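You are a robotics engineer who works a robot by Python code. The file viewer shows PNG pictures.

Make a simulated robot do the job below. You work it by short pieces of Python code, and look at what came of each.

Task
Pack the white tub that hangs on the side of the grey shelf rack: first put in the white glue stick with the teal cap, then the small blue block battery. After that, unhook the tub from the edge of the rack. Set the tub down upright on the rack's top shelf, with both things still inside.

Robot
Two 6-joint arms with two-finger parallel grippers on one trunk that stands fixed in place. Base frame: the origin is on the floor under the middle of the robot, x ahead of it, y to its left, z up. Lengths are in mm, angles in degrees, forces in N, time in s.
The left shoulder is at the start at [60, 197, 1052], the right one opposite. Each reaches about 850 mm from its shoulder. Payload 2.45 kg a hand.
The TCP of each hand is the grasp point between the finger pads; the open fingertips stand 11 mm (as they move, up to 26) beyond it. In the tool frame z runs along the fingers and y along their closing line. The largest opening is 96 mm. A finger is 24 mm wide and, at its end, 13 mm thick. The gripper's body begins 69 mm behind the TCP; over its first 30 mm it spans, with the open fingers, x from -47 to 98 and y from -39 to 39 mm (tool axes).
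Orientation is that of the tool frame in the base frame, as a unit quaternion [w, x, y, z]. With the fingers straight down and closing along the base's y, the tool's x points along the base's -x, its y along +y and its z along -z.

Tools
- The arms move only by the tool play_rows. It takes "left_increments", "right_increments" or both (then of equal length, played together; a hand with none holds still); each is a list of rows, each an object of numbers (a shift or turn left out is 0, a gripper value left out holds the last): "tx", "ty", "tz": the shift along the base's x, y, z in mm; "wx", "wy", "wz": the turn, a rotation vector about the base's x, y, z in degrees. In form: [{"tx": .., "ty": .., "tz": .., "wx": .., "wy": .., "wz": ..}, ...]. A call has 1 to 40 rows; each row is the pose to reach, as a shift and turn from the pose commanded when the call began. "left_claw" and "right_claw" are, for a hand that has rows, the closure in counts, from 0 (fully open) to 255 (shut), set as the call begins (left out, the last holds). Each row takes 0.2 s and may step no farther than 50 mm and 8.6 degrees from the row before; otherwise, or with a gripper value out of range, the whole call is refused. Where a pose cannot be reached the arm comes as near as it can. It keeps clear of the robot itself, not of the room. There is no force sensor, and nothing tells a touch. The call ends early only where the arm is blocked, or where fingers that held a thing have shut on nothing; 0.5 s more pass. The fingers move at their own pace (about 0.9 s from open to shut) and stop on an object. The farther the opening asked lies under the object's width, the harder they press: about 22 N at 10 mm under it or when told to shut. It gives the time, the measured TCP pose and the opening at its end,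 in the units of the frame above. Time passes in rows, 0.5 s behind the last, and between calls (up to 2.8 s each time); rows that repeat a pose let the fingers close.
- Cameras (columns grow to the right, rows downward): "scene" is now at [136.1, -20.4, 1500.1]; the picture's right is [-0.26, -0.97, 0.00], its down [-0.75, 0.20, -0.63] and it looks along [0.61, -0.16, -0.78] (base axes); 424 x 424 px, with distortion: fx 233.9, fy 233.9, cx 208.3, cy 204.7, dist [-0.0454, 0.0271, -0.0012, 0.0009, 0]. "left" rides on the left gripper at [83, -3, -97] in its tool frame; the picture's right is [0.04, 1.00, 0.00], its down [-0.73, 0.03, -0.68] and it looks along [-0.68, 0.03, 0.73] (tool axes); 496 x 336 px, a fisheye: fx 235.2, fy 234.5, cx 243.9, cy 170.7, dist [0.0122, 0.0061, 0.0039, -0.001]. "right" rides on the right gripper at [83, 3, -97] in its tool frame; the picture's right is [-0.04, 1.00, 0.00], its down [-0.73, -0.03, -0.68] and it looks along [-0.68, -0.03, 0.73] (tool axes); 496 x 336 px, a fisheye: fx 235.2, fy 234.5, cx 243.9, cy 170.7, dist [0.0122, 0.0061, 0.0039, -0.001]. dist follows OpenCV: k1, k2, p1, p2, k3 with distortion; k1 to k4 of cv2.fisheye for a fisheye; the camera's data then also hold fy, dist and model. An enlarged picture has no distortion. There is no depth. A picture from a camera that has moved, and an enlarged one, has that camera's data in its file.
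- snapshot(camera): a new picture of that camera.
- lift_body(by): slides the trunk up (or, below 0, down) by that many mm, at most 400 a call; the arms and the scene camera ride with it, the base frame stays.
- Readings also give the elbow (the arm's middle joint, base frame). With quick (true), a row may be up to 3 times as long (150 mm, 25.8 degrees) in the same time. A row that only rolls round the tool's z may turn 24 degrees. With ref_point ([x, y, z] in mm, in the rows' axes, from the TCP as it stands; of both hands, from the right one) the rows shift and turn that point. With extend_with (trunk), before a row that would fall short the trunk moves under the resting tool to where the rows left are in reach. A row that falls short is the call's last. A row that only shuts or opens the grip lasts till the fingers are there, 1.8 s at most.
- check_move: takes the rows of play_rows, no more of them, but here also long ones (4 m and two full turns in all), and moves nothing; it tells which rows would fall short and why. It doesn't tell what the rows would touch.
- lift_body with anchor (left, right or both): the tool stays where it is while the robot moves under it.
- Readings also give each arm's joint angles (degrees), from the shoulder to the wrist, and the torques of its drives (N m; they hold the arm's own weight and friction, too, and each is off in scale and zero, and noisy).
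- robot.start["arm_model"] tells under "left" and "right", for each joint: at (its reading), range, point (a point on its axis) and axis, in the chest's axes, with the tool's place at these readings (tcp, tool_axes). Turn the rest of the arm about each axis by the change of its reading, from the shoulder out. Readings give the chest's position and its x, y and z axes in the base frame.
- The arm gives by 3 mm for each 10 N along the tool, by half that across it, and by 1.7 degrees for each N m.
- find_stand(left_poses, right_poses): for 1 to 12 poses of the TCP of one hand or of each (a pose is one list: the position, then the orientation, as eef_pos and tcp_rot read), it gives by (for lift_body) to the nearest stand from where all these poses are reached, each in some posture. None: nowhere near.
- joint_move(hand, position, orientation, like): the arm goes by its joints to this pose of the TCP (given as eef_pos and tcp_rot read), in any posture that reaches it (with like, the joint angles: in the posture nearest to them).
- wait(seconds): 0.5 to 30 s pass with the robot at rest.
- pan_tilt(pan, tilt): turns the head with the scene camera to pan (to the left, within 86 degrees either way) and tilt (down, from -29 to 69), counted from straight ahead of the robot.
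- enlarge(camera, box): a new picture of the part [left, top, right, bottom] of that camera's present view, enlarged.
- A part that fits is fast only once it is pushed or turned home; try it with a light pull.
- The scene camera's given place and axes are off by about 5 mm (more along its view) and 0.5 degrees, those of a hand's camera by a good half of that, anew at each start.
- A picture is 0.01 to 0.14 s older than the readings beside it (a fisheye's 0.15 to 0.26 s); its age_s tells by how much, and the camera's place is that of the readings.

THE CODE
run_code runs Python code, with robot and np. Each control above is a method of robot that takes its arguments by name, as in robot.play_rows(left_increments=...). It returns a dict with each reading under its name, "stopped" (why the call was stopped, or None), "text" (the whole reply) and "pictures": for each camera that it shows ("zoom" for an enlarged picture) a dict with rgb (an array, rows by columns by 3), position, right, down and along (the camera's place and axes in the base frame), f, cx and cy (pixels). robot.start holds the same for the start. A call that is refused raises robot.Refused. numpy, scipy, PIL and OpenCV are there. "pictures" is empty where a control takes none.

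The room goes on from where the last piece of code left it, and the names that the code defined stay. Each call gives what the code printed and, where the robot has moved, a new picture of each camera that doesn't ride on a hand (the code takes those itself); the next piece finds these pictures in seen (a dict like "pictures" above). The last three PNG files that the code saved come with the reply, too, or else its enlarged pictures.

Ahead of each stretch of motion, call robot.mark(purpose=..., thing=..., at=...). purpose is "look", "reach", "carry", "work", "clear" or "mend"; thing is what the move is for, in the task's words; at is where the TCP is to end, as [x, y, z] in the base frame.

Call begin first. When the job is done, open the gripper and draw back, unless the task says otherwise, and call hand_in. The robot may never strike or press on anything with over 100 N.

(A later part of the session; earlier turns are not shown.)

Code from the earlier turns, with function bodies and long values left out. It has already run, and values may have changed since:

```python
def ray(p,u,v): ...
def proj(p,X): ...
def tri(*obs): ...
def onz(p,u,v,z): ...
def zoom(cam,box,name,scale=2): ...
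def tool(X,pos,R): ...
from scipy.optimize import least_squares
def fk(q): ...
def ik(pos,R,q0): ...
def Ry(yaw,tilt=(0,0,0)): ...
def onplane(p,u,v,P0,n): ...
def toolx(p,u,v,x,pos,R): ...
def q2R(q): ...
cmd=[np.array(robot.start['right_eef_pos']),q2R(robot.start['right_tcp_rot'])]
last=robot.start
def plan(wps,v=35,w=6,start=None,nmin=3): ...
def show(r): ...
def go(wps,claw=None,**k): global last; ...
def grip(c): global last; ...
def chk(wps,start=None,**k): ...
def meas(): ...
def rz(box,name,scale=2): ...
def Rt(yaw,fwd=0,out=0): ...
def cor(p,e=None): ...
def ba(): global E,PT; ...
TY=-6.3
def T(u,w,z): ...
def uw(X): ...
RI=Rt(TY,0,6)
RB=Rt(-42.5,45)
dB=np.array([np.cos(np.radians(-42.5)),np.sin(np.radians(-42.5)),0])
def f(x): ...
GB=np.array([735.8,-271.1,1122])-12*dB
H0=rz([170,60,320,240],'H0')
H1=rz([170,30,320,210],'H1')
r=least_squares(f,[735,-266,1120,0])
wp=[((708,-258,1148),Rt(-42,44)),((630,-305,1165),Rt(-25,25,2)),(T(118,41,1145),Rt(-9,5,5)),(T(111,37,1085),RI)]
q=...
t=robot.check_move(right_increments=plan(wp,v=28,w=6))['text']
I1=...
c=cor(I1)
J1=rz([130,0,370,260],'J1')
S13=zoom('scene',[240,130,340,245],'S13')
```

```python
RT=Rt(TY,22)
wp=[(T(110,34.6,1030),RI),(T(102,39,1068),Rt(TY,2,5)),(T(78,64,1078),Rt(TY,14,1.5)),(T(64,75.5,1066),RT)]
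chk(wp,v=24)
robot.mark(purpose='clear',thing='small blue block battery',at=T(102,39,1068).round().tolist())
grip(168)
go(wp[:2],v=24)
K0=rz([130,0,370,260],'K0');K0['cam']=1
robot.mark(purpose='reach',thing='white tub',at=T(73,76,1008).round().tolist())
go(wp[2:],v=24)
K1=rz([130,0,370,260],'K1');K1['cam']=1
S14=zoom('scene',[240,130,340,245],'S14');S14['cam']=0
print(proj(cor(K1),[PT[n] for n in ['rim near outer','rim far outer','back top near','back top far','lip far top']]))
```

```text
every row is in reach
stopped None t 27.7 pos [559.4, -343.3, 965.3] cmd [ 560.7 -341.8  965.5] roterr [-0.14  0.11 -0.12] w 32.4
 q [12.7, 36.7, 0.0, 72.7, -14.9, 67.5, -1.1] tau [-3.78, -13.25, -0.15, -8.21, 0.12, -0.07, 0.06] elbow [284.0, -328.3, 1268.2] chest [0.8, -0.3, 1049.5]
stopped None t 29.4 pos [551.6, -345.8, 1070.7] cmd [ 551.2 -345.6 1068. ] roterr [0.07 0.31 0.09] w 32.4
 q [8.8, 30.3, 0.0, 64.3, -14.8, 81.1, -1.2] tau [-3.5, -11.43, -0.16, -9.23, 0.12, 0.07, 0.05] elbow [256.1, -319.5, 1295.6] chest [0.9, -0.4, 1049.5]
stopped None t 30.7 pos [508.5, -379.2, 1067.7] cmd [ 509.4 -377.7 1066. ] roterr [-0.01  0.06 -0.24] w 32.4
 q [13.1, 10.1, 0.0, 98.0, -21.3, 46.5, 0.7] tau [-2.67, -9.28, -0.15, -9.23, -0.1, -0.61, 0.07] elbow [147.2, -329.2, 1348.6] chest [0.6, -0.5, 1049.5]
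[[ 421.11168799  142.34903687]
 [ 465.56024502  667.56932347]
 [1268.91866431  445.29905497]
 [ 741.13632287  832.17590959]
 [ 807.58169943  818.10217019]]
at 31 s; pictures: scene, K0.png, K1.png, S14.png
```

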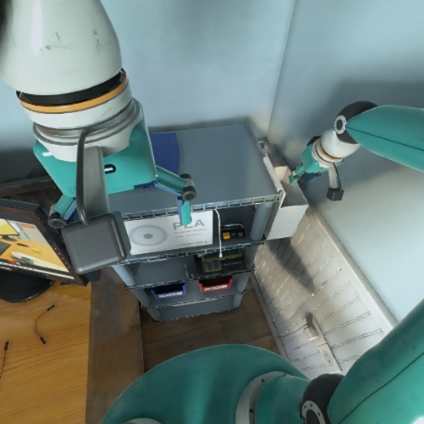

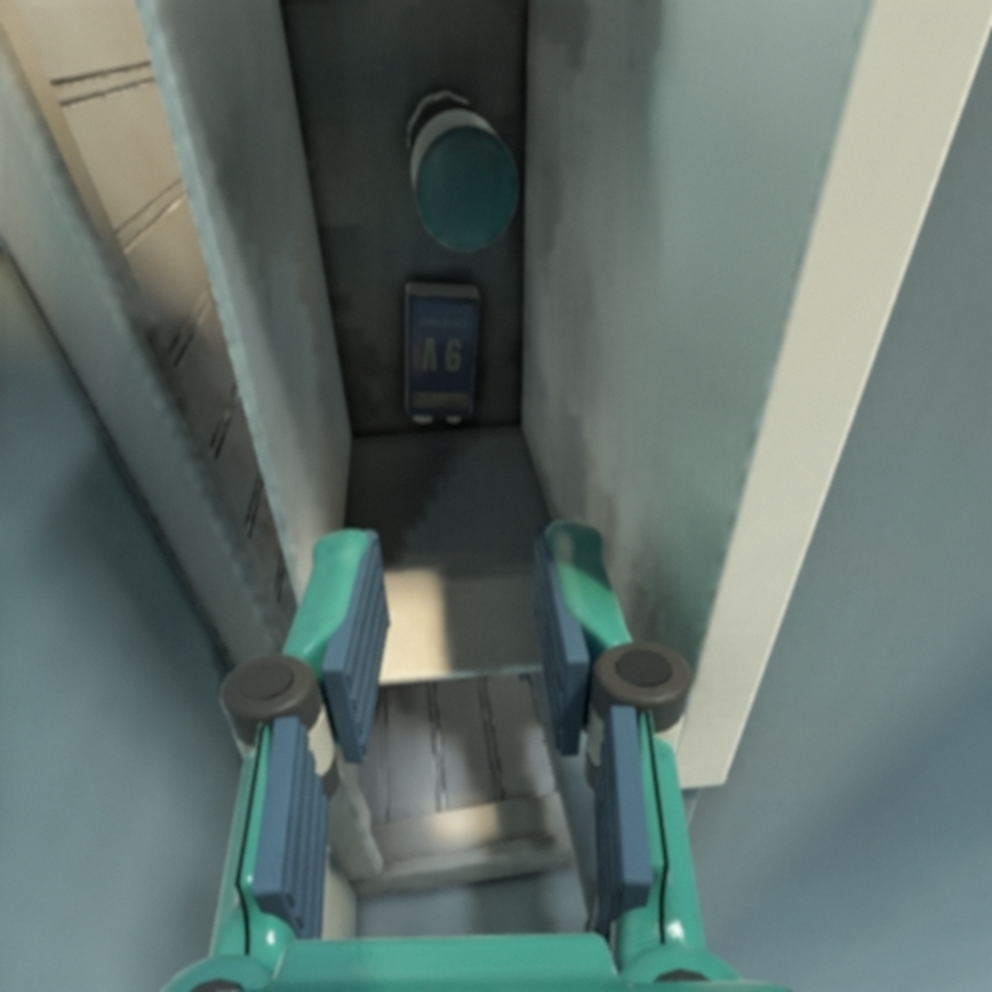

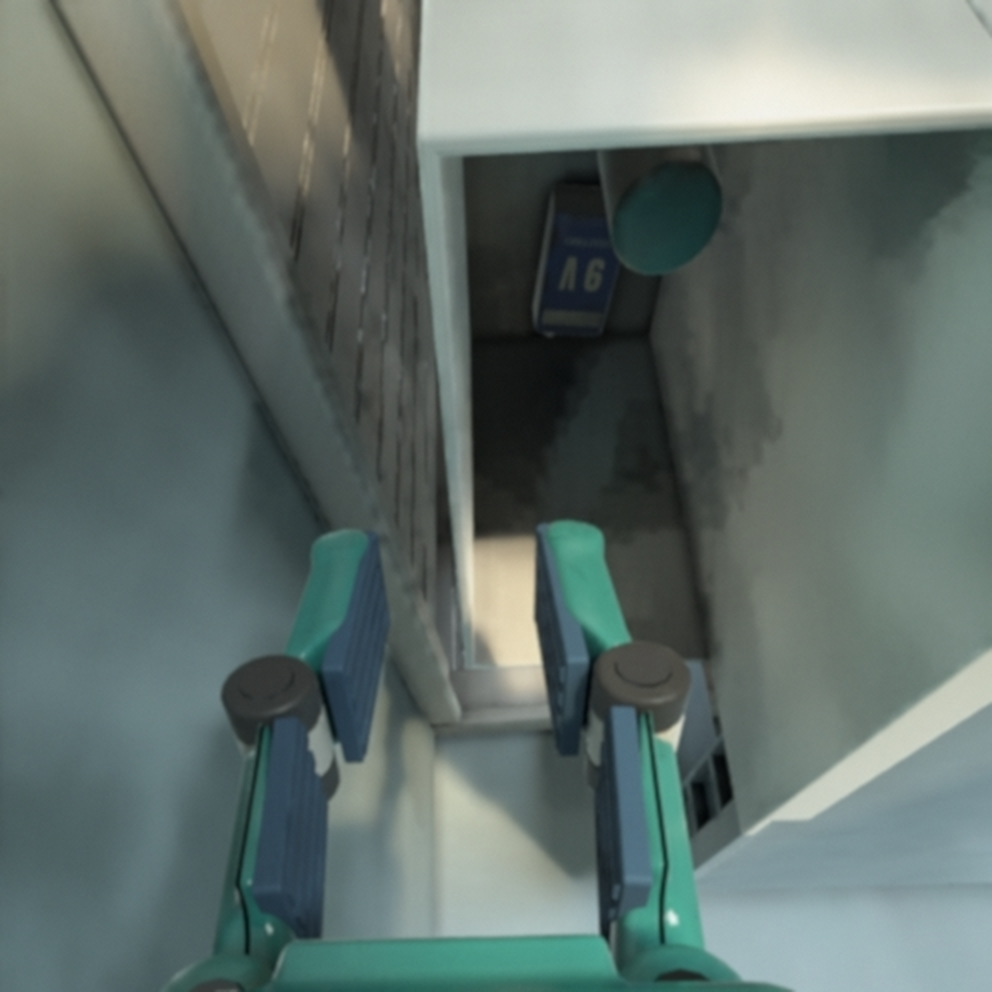

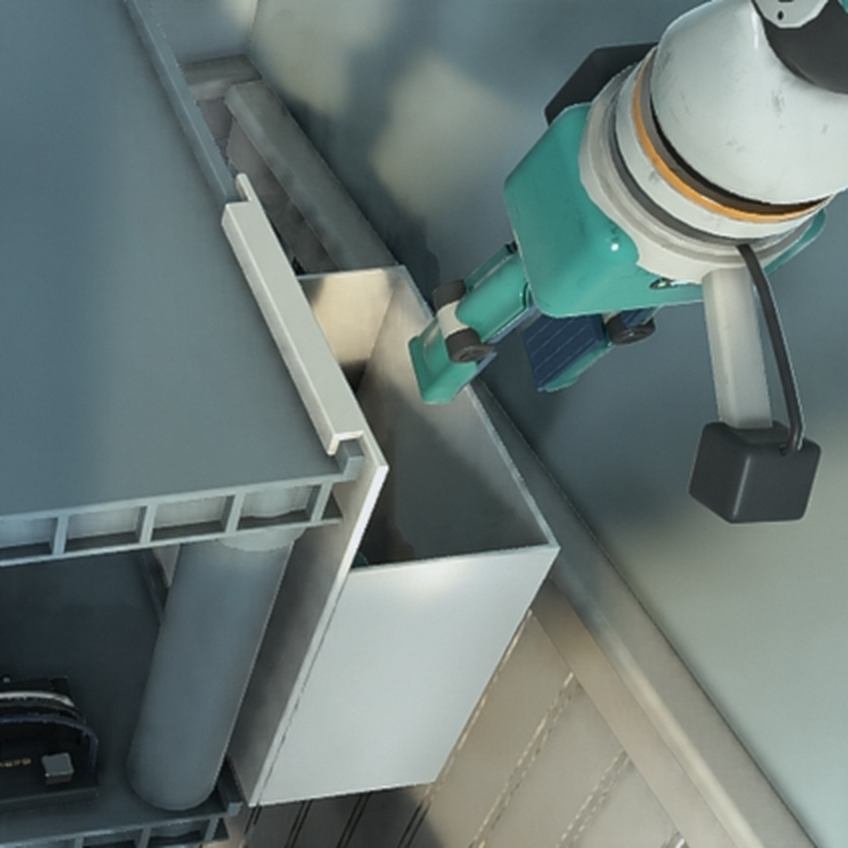

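```python
go([(T(73.5,75.4,1007),RT)],v=20)
grip(255)
M1=rz([130,0,370,260],'M1');M1['cam']=1
S15=zoom('scene',[240,130,340,245],'S15');S15['cam']=0
print(uw(meas()[0]))
```

```text
stopped None t 32.0 pos [517.0, -378.0, 1008.4] cmd [ 518.9 -378.6 1007. ] roterr [-0.    0.17 -0.25] w 32.4
 q [15.8, 14.8, 0.0, 102.9, -23.9, 36.9, 2.8] tau [-2.67, -9.88, -0.19, -8.39, -0.12, -0.65, 0.09] elbow [174.9, -339.2, 1338.0] chest [0.7, -0.4, 1049.5]
stopped None t 32.9 pos [517.2, -377.6, 1007.9] cmd [ 518.9 -378.6 1007. ] roterr [ 0.21  0.29 -0.08] w 3.4
 q [15.8, 14.9, 0.0, 102.9, -23.9, 36.9, 2.8] tau [-2.34, -9.71, -0.17, -9.19, -0.13, -0.54, 0.01] elbow [178.3, -336.6, 1333.7] chest [0.7, -0.3, 1049.5]
[  71.7   74.6 1007.9]
at 33 s; pictures: scene, M1.png, S15.png
```

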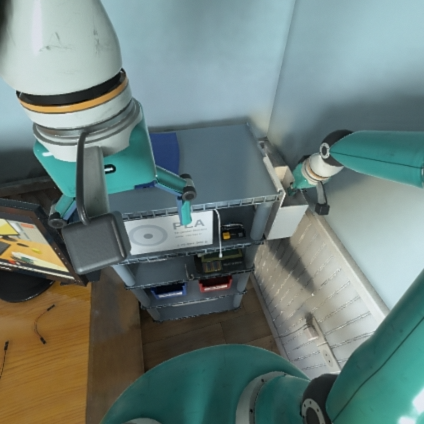

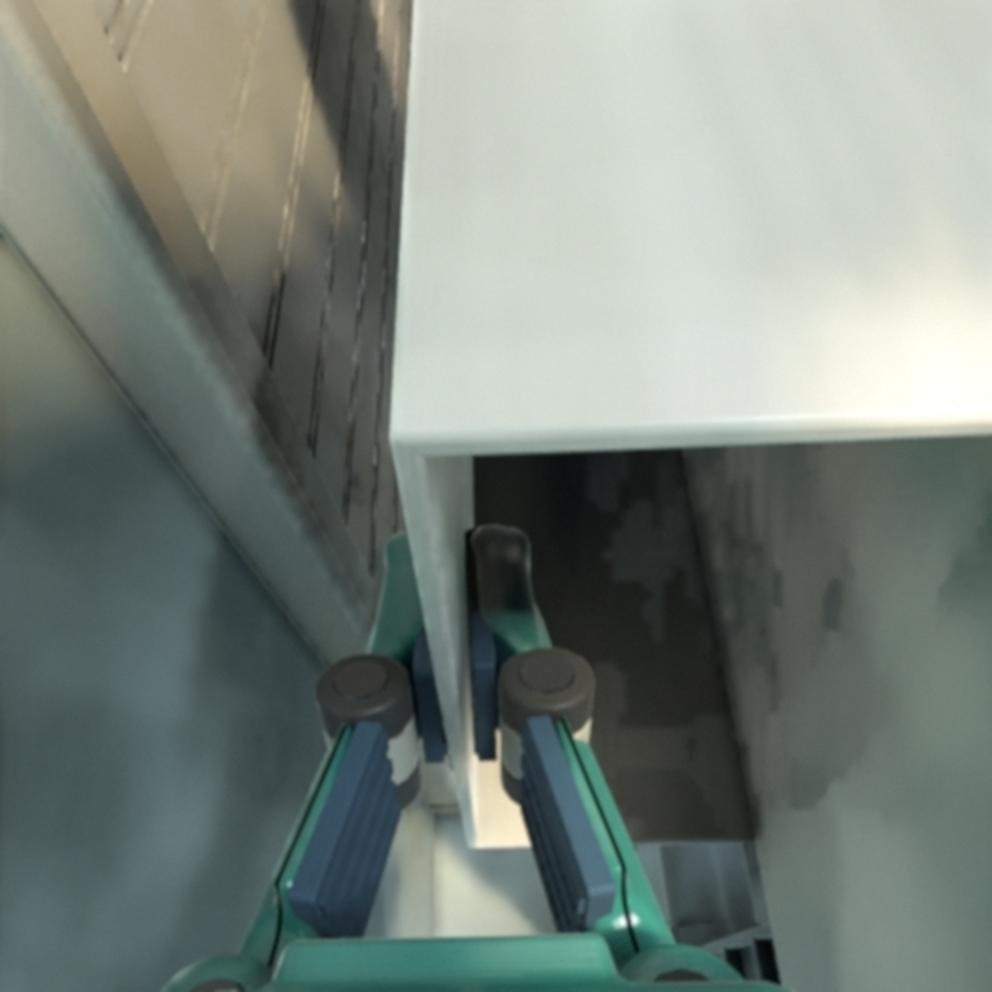

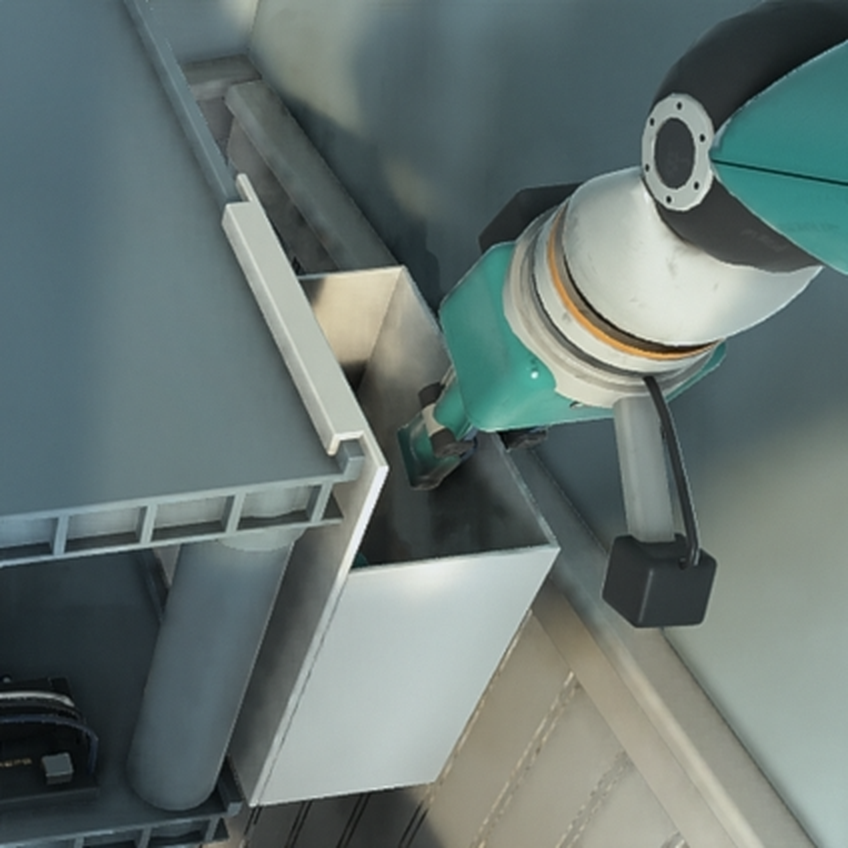

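```python
gp,gR=meas()
robot.mark(purpose='work',thing='white tub',at=T(73.5,84,1047).round().tolist())
go([(T(73.5,75.8,1022),RT),(T(73.5,84,1047),RT)],v=9)
N1=rz([130,0,370,260],'N1');N1['cam']=1
S16=zoom('scene',[240,130,340,245],'S16');S16['cam']=0
L6=zoom('left',[20,90,130,240],'L6');L6['cam']=2
def carried(names):
    p,R=meas();return np.array([p+R@gR.T@(PT[n]-gp) for n in names])
NM=['rim near outer','bot near outer','bot near back','back top near','back top far']
print(proj(cor(S16),carried(NM)).round(),proj(cor(L6),carried(NM)).round())
```

```text
stopped None t 34.5 pos [517.0, -387.8, 1047.2] cmd [ 517.9 -387.2 1047. ] roterr [-0.15 -0.05 -0.15] w 3.4
 q [15.1, 12.4, 0.0, 98.1, -21.2, 43.5, -0.5] tau [-2.63, -10.83, -0.16, -10.71, 0.22, -0.94, 0.04] elbow [165.2, -332.7, 1340.7] chest [0.9, -0.4, 1049.5]
[[623. 470.]
 [484. 724.]
 [292. 749.]
 [450. 378.]
 [291.  85.]] [[411. 349.]
 [669. 170.]
 [849. 195.]
 [537. 469.]
 [708. 741.]]
at 35 s; pictures: scene, N1.png, S16.png, L6.png
```

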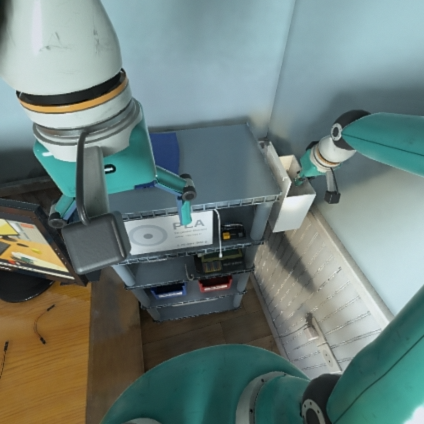

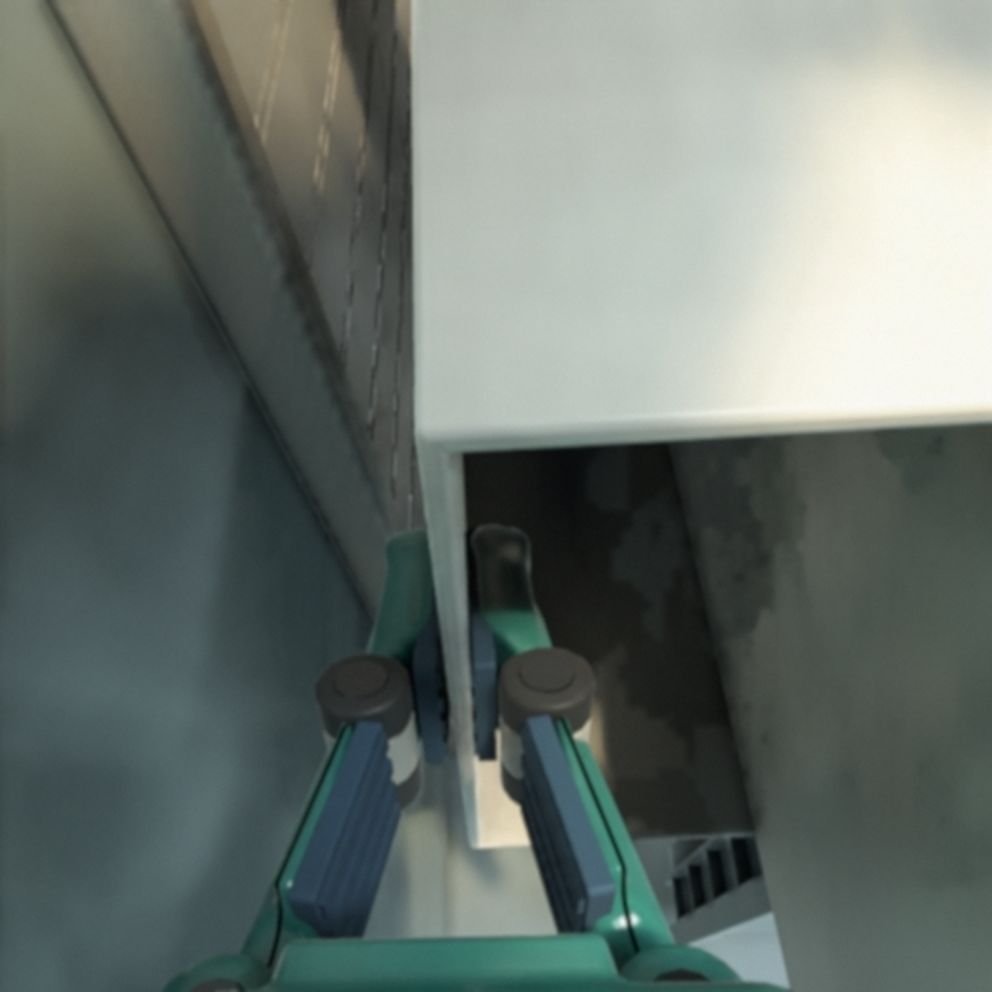

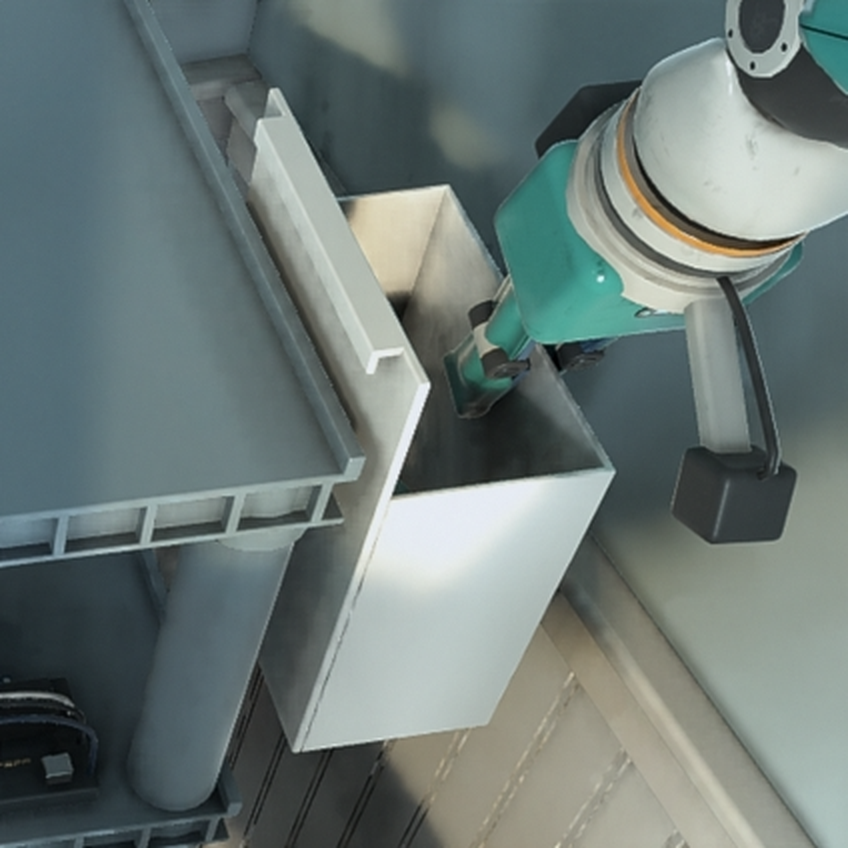

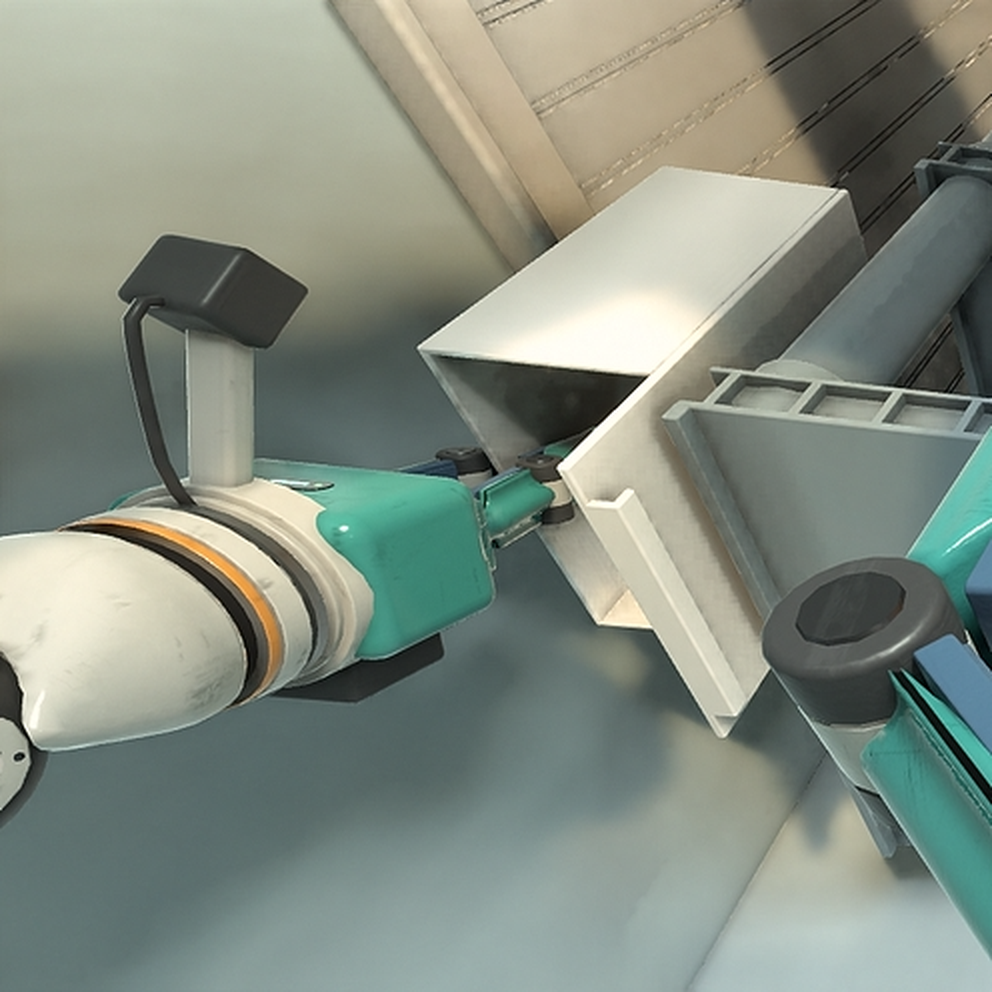

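```python
RP=Rt(TY,22,1.2)
wp=[(T(73.5,85,1140),RT),(T(73.5,84,1228),RT),(T(80,55,1245),RT),((562,-262,1244),RP),((572,-222,1226),RP)]
t=robot.check_move(right_increments=plan(wp,v=24))['text'];print(t)
rows=plan(wp,v=24);print([uw(cmd[0]+[r['tx'],r['ty'],r['tz']]).tolist() for r in rows][8:18])
if 'every row' in t:
    robot.mark(purpose='carry',thing='white tub',at=[572,-222,1212])
    go(wp,v=24)
    S17=zoom('scene',[180,70,320,220],'S17');S17['cam']=0
    L7=zoom('left',[60,130,230,290],'L7');L7['cam']=2
    O1=rz([130,0,400,260],'O1');O1['cam']=1
    print(carried(NM).round(1))
    print(proj(cor(S17),carried(NM)).round(),proj(cor(O1),carried(NM)).round())
```

```text
every row is in reach
[[73.5, 84.5, 1210.1], [73.5, 84.0, 1228.4], [77.5, 66.0, 1242.6], [82.7, 43.8, 1245.0], [88.1, 22.3, 1244.9], [93.4, 1.1, 1244.7], [98.3, -19.0, 1244.5], [102.1, -37.2, 1244.2], [104.8, -53.0, 1242.9], [106.8, -66.4, 1237.5]]
stopped None t 39.0 pos [570.7, -222.4, 1226.4] cmd [ 572. -222. 1226.] roterr [ 0.24 -0.12  0.04] w 3.4
 q [-14.6, 22.5, 0.0, 60.5, -25.2, 79.9, 17.9] tau [-3.35, -10.13, -0.14, -11.37, 0.02, -0.83, 0.05] elbow [217.1, -262.9, 1343.9] chest [1.0, -0.4, 1049.5]
[[ 498.4 -217.5 1243.1]
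 [ 500.2 -213.3 1085. ]
 [ 508.6 -131.3 1088.5]
 [ 506.  -141.  1301.6]
 [ 657.1 -156.8 1302.4]]
[[475. 331.]
 [404. 652.]
 [218. 669.]
 [262. 183.]
 [184. -18.]] [[ 320.  458.]
 [ 351. -123.]
 [ 767. -155.]
 [1894. 1262.]
 [ 685. 1020.]]
at 39 s; pictures: scene, S17.png, L7.png, O1.png
```

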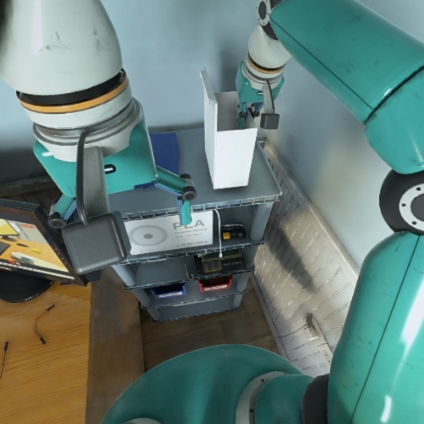

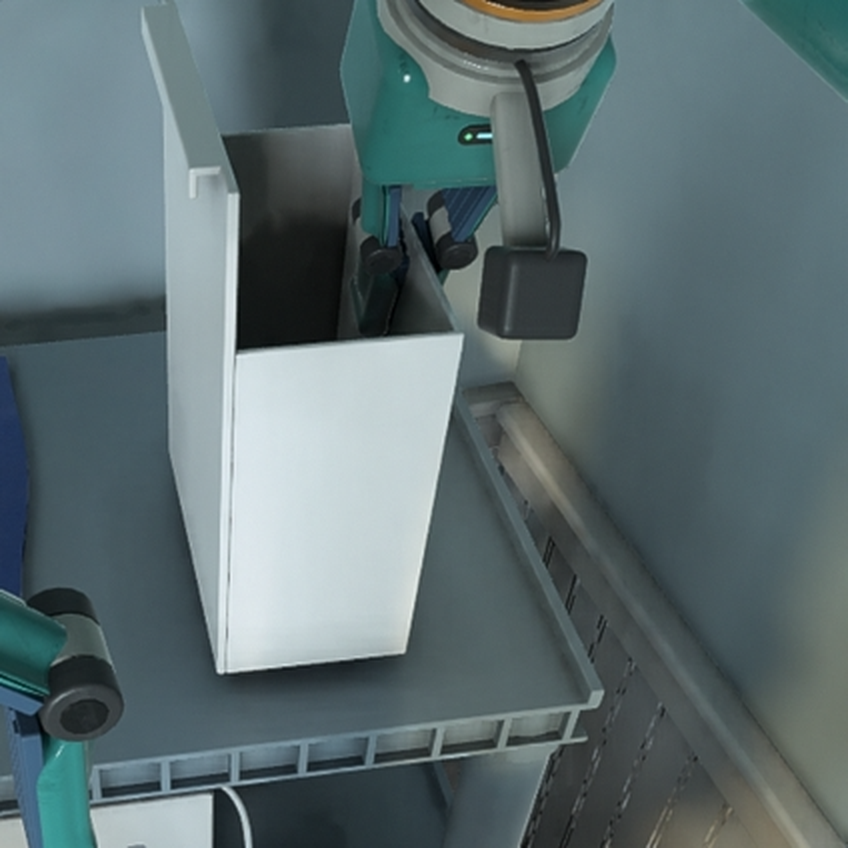

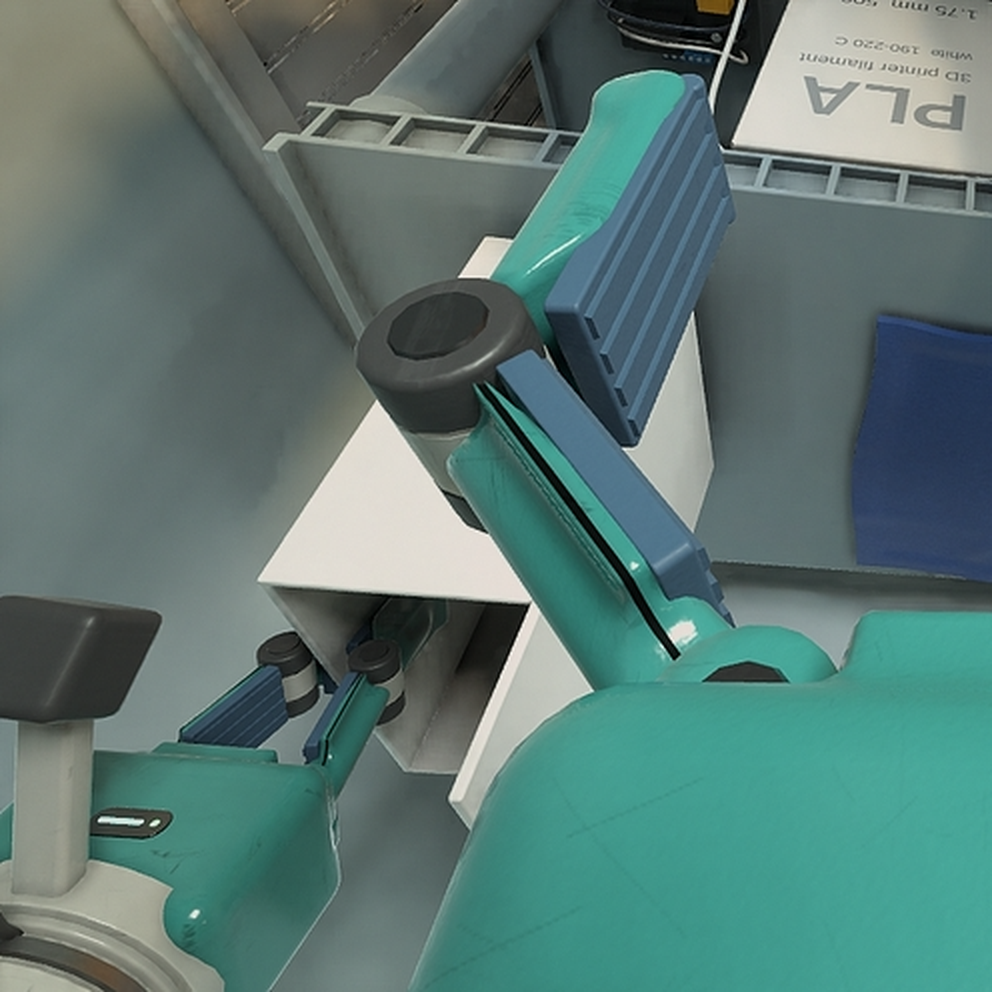

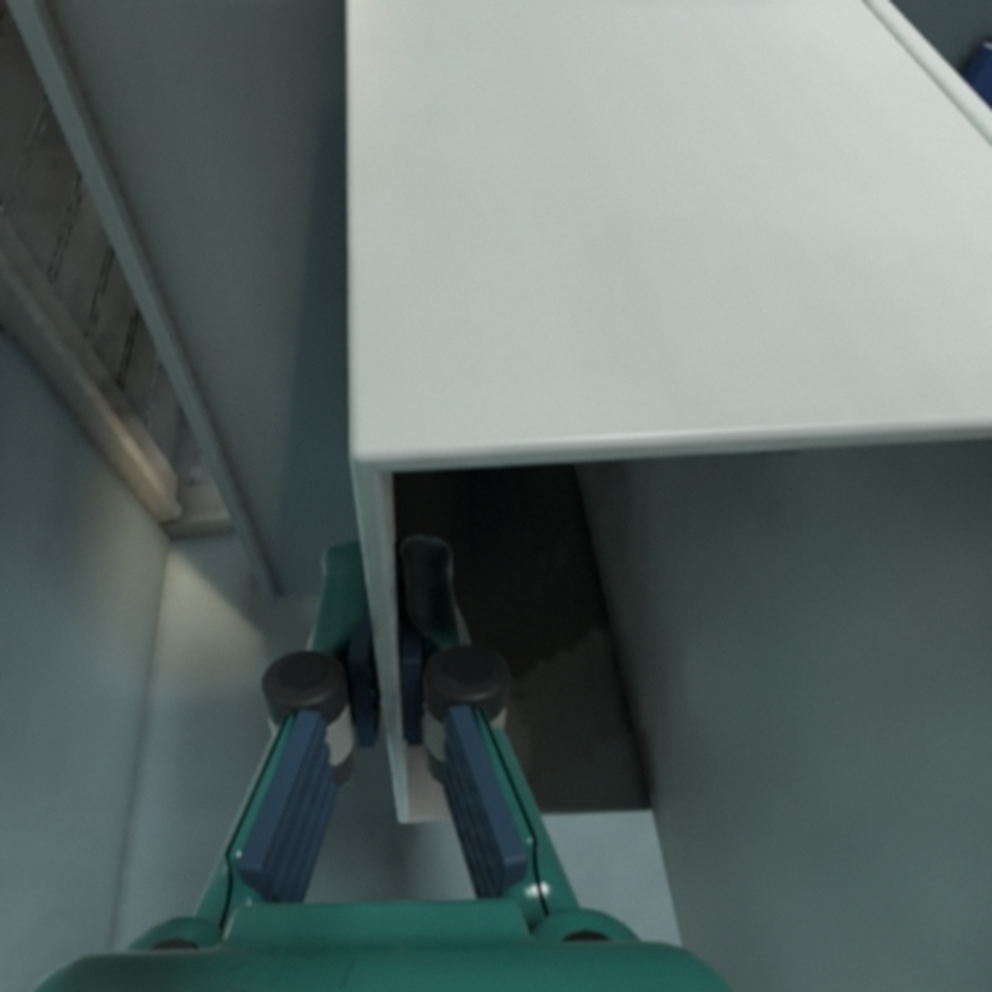

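```python
go([((574,-222.2,1211.5),RP)],v=5)
S18=zoom('scene',[180,70,320,220],'S18');S18['cam']=0
O2=rz([130,0,400,260],'O2');O2['cam']=1
```

```text
stopped None t 40.3 pos [572.9, -222.8, 1213.3] cmd [ 574.  -222.2 1211.5] roterr [ 0.04 -0.1  -0.11] w 3.4
 q [-14.1, 22.4, 0.0, 63.2, -25.5, 77.5, 18.7] tau [-3.44, -10.51, -0.17, -10.94, -0.04, -0.95, 0.08] elbow [215.7, -259.9, 1344.1] chest [1.0, -0.4, 1049.5]
at 40 s; pictures: scene, S18.png, O2.png
```

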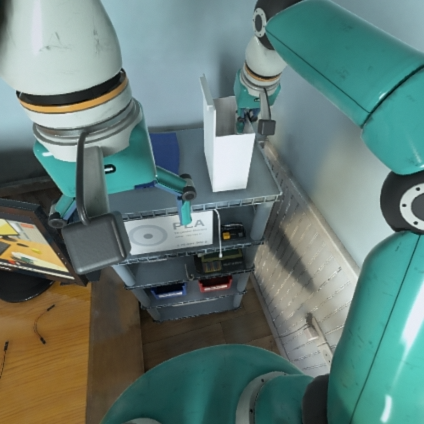

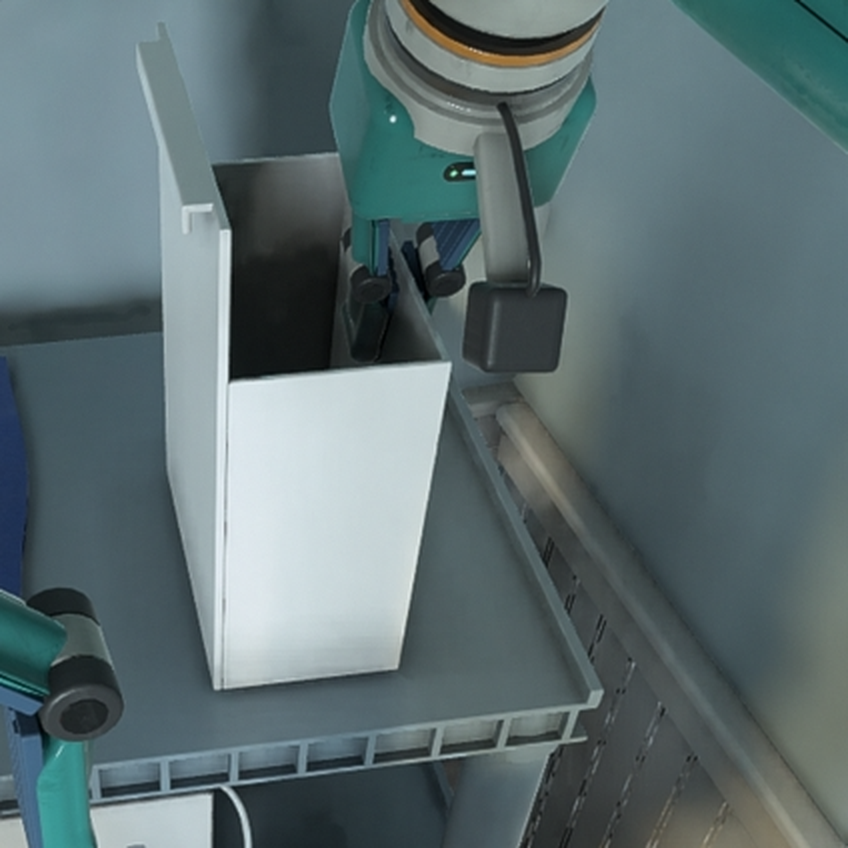

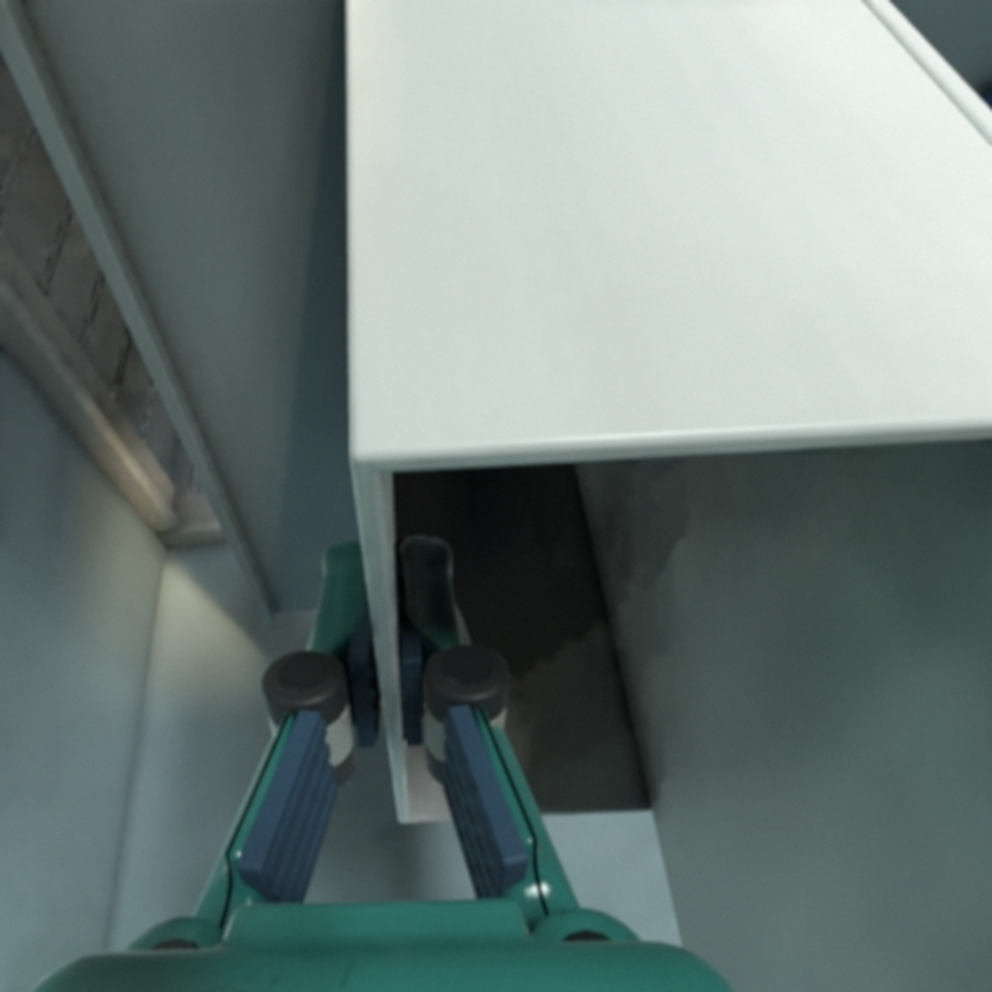

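```python
go([((574,-222.2,1208.3),RP)],v=5,nmin=2)
O3=rz([130,0,400,260],'O3');O3['cam']=1
```

```text
stopped None t 41.1 pos [572.7, -222.1, 1212.5] cmd [ 574.  -222.2 1208.3] roterr [ 0.17  0.11 -0.09] w 3.4
 q [-14.0, 22.2, 0.0, 63.8, -25.3, 77.3, 18.7] tau [-2.63, -8.58, -0.15, -8.07, 0.05, -0.11, 0.03] elbow [214.9, -263.1, 1343.3] chest [0.8, -0.1, 1049.6]
at 41 s; pictures: scene, O3.png
```

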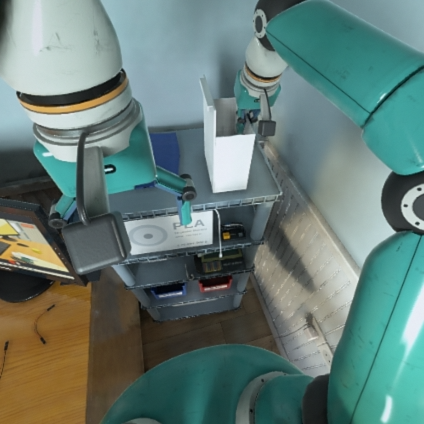

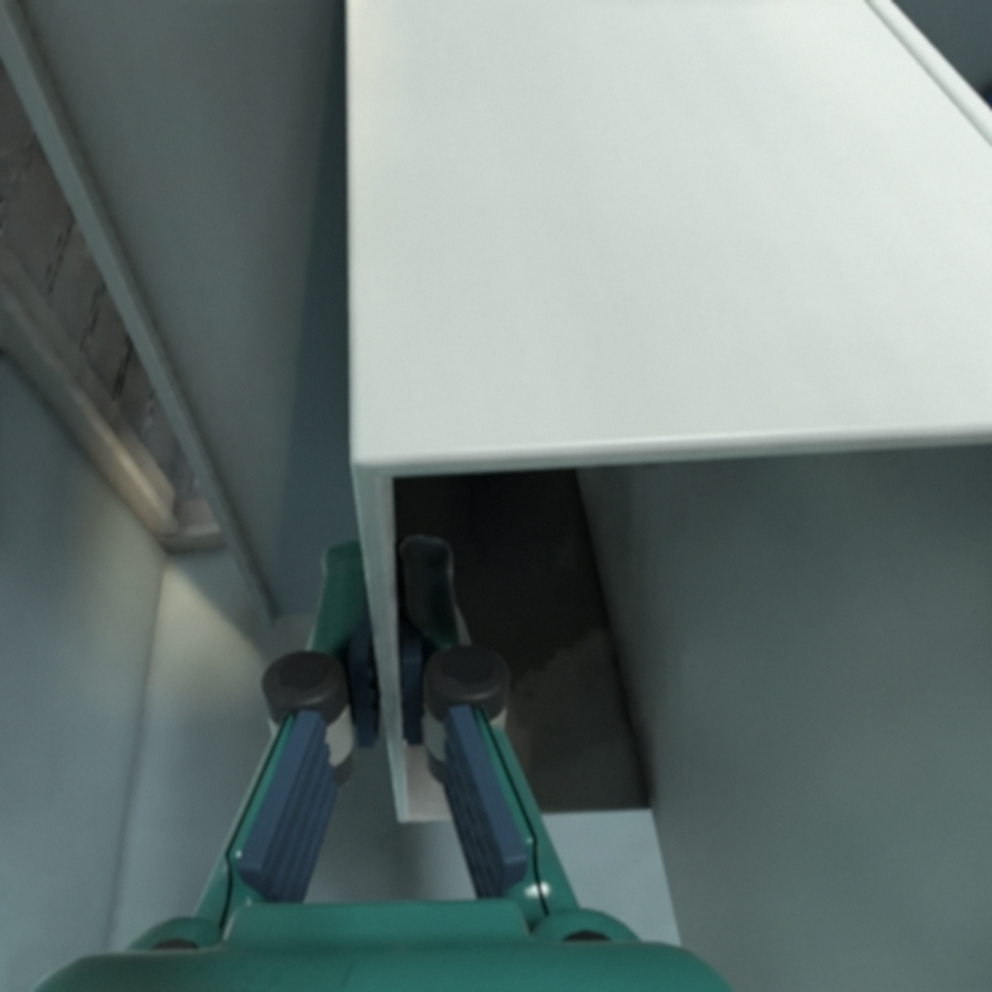

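```python
wp=[((556,-221,1288),RP),((440,-262,1315),RP)]
t=robot.check_move(right_increments=plan(wp))['text'];print(t)
if 'every row' in t:
    robot.mark(purpose='clear',thing='white tub',at=[440,-262,1315])
    grip(150)
    go(wp[:1],v=24)
    Q1=rz([170,0,400,230],'Q1')
    go(wp[1:],claw=0,v=30)
    S19=zoom('scene',[130,60,340,280],'S19')
    Q2=rz([170,0,430,250],'Q2')
```

```text
every row is in reach
stopped None t 41.9 pos [572.2, -221.4, 1209.4] cmd [ 574.  -222.2 1208.3] roterr [ 0.17  0.11 -0.09] w 40.0
 q [-13.9, 22.2, 0.0, 64.1, -25.3, 76.9, 18.8] tau [-3.05, -9.53, -0.1, -8.87, -0.15, -0.64, 0.02] elbow [216.6, -263.5, 1345.3] chest [0.6, -0.3, 1049.5]
stopped None t 43.3 pos [554.0, -219.9, 1289.0] cmd [ 556. -221. 1288.] roterr [ 0.17  0.23 -0.09] w 40.0
 q [-18.3, 26.8, 0.0, 40.8, -26.0, 95.7, 14.5] tau [-3.14, -8.9, -0.2, -7.44, -0.22, -0.6, 0.04] elbow [234.9, -242.2, 1338.3] chest [0.8, -0.2, 1049.5]
stopped None t 45.0 pos [438.2, -262.2, 1316.2] cmd [ 440. -262. 1315.] roterr [0.14 0.   0.02] w 95.4
 q [-19.4, 3.8, 0.0, 65.8, -26.4, 94.3, 16.3] tau [-1.63, -4.31, -0.14, -8.5, -0.1, -0.44, -0.01] elbow [114.2, -295.0, 1368.7] chest [0.9, -0.2, 1049.5]
at 45 s; pictures: scene, Q1.png, S19.png, Q2.png
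```

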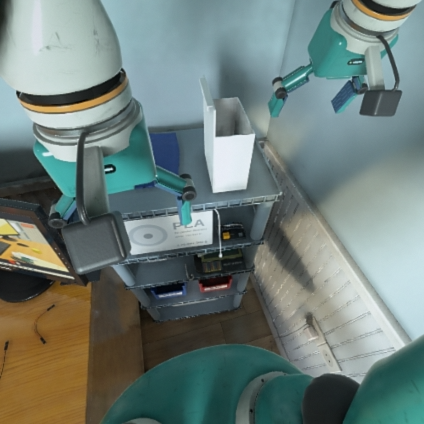

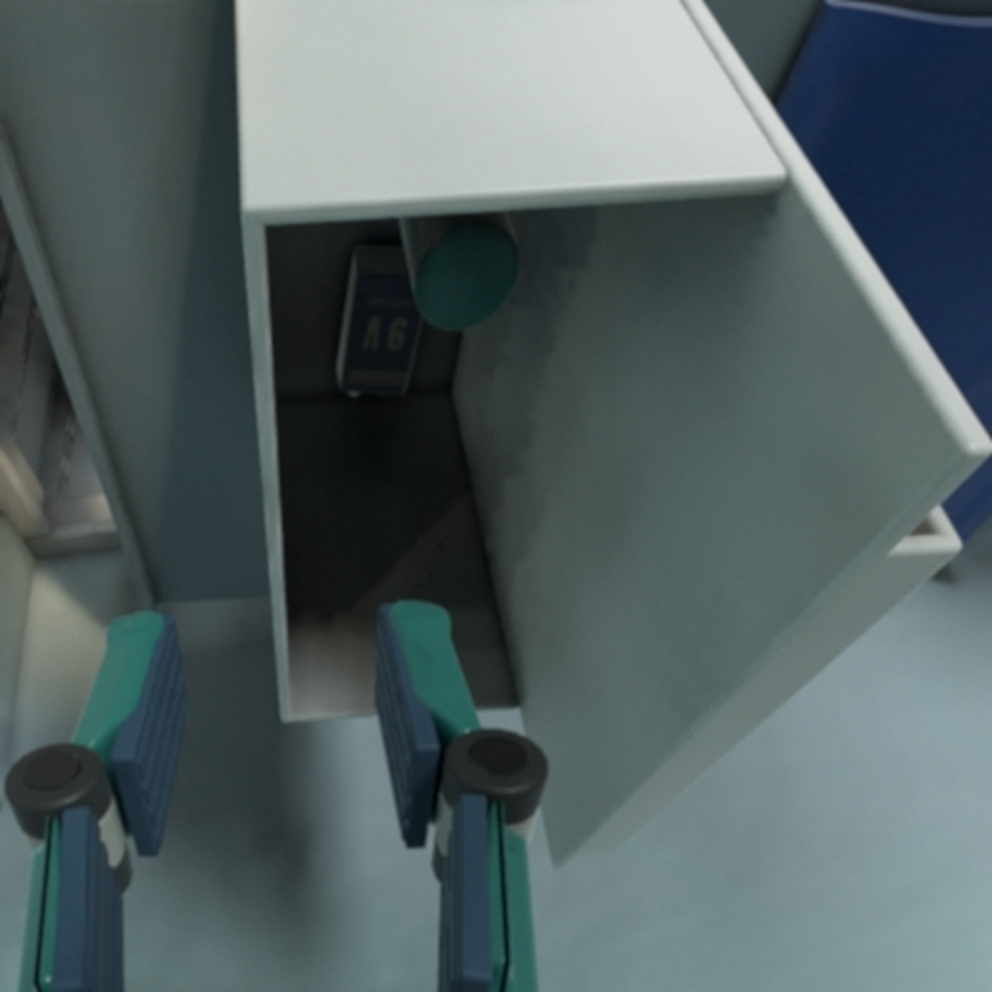

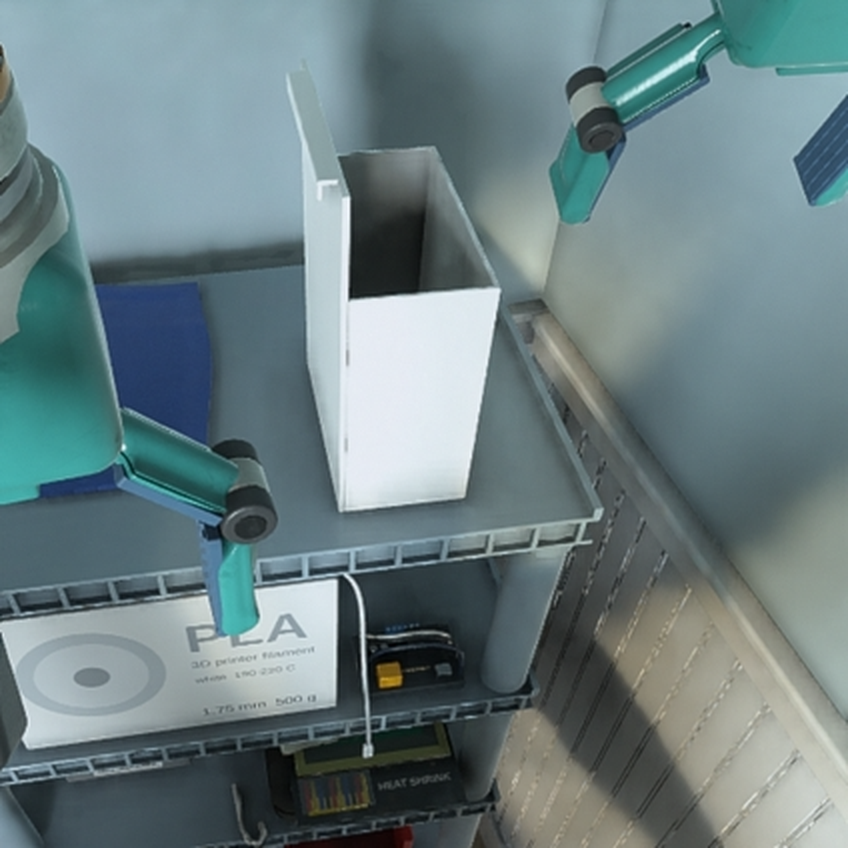

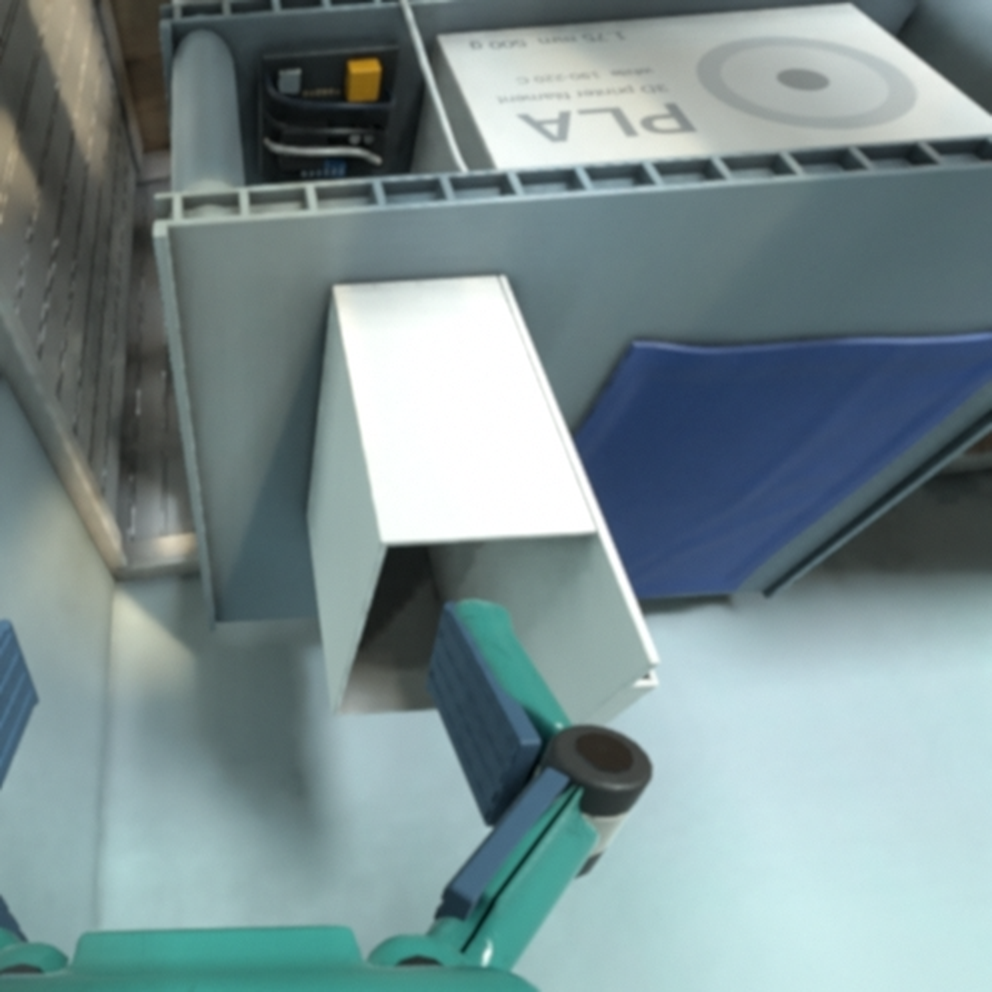

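Request:
hand_in()

```text
Handed in.
```

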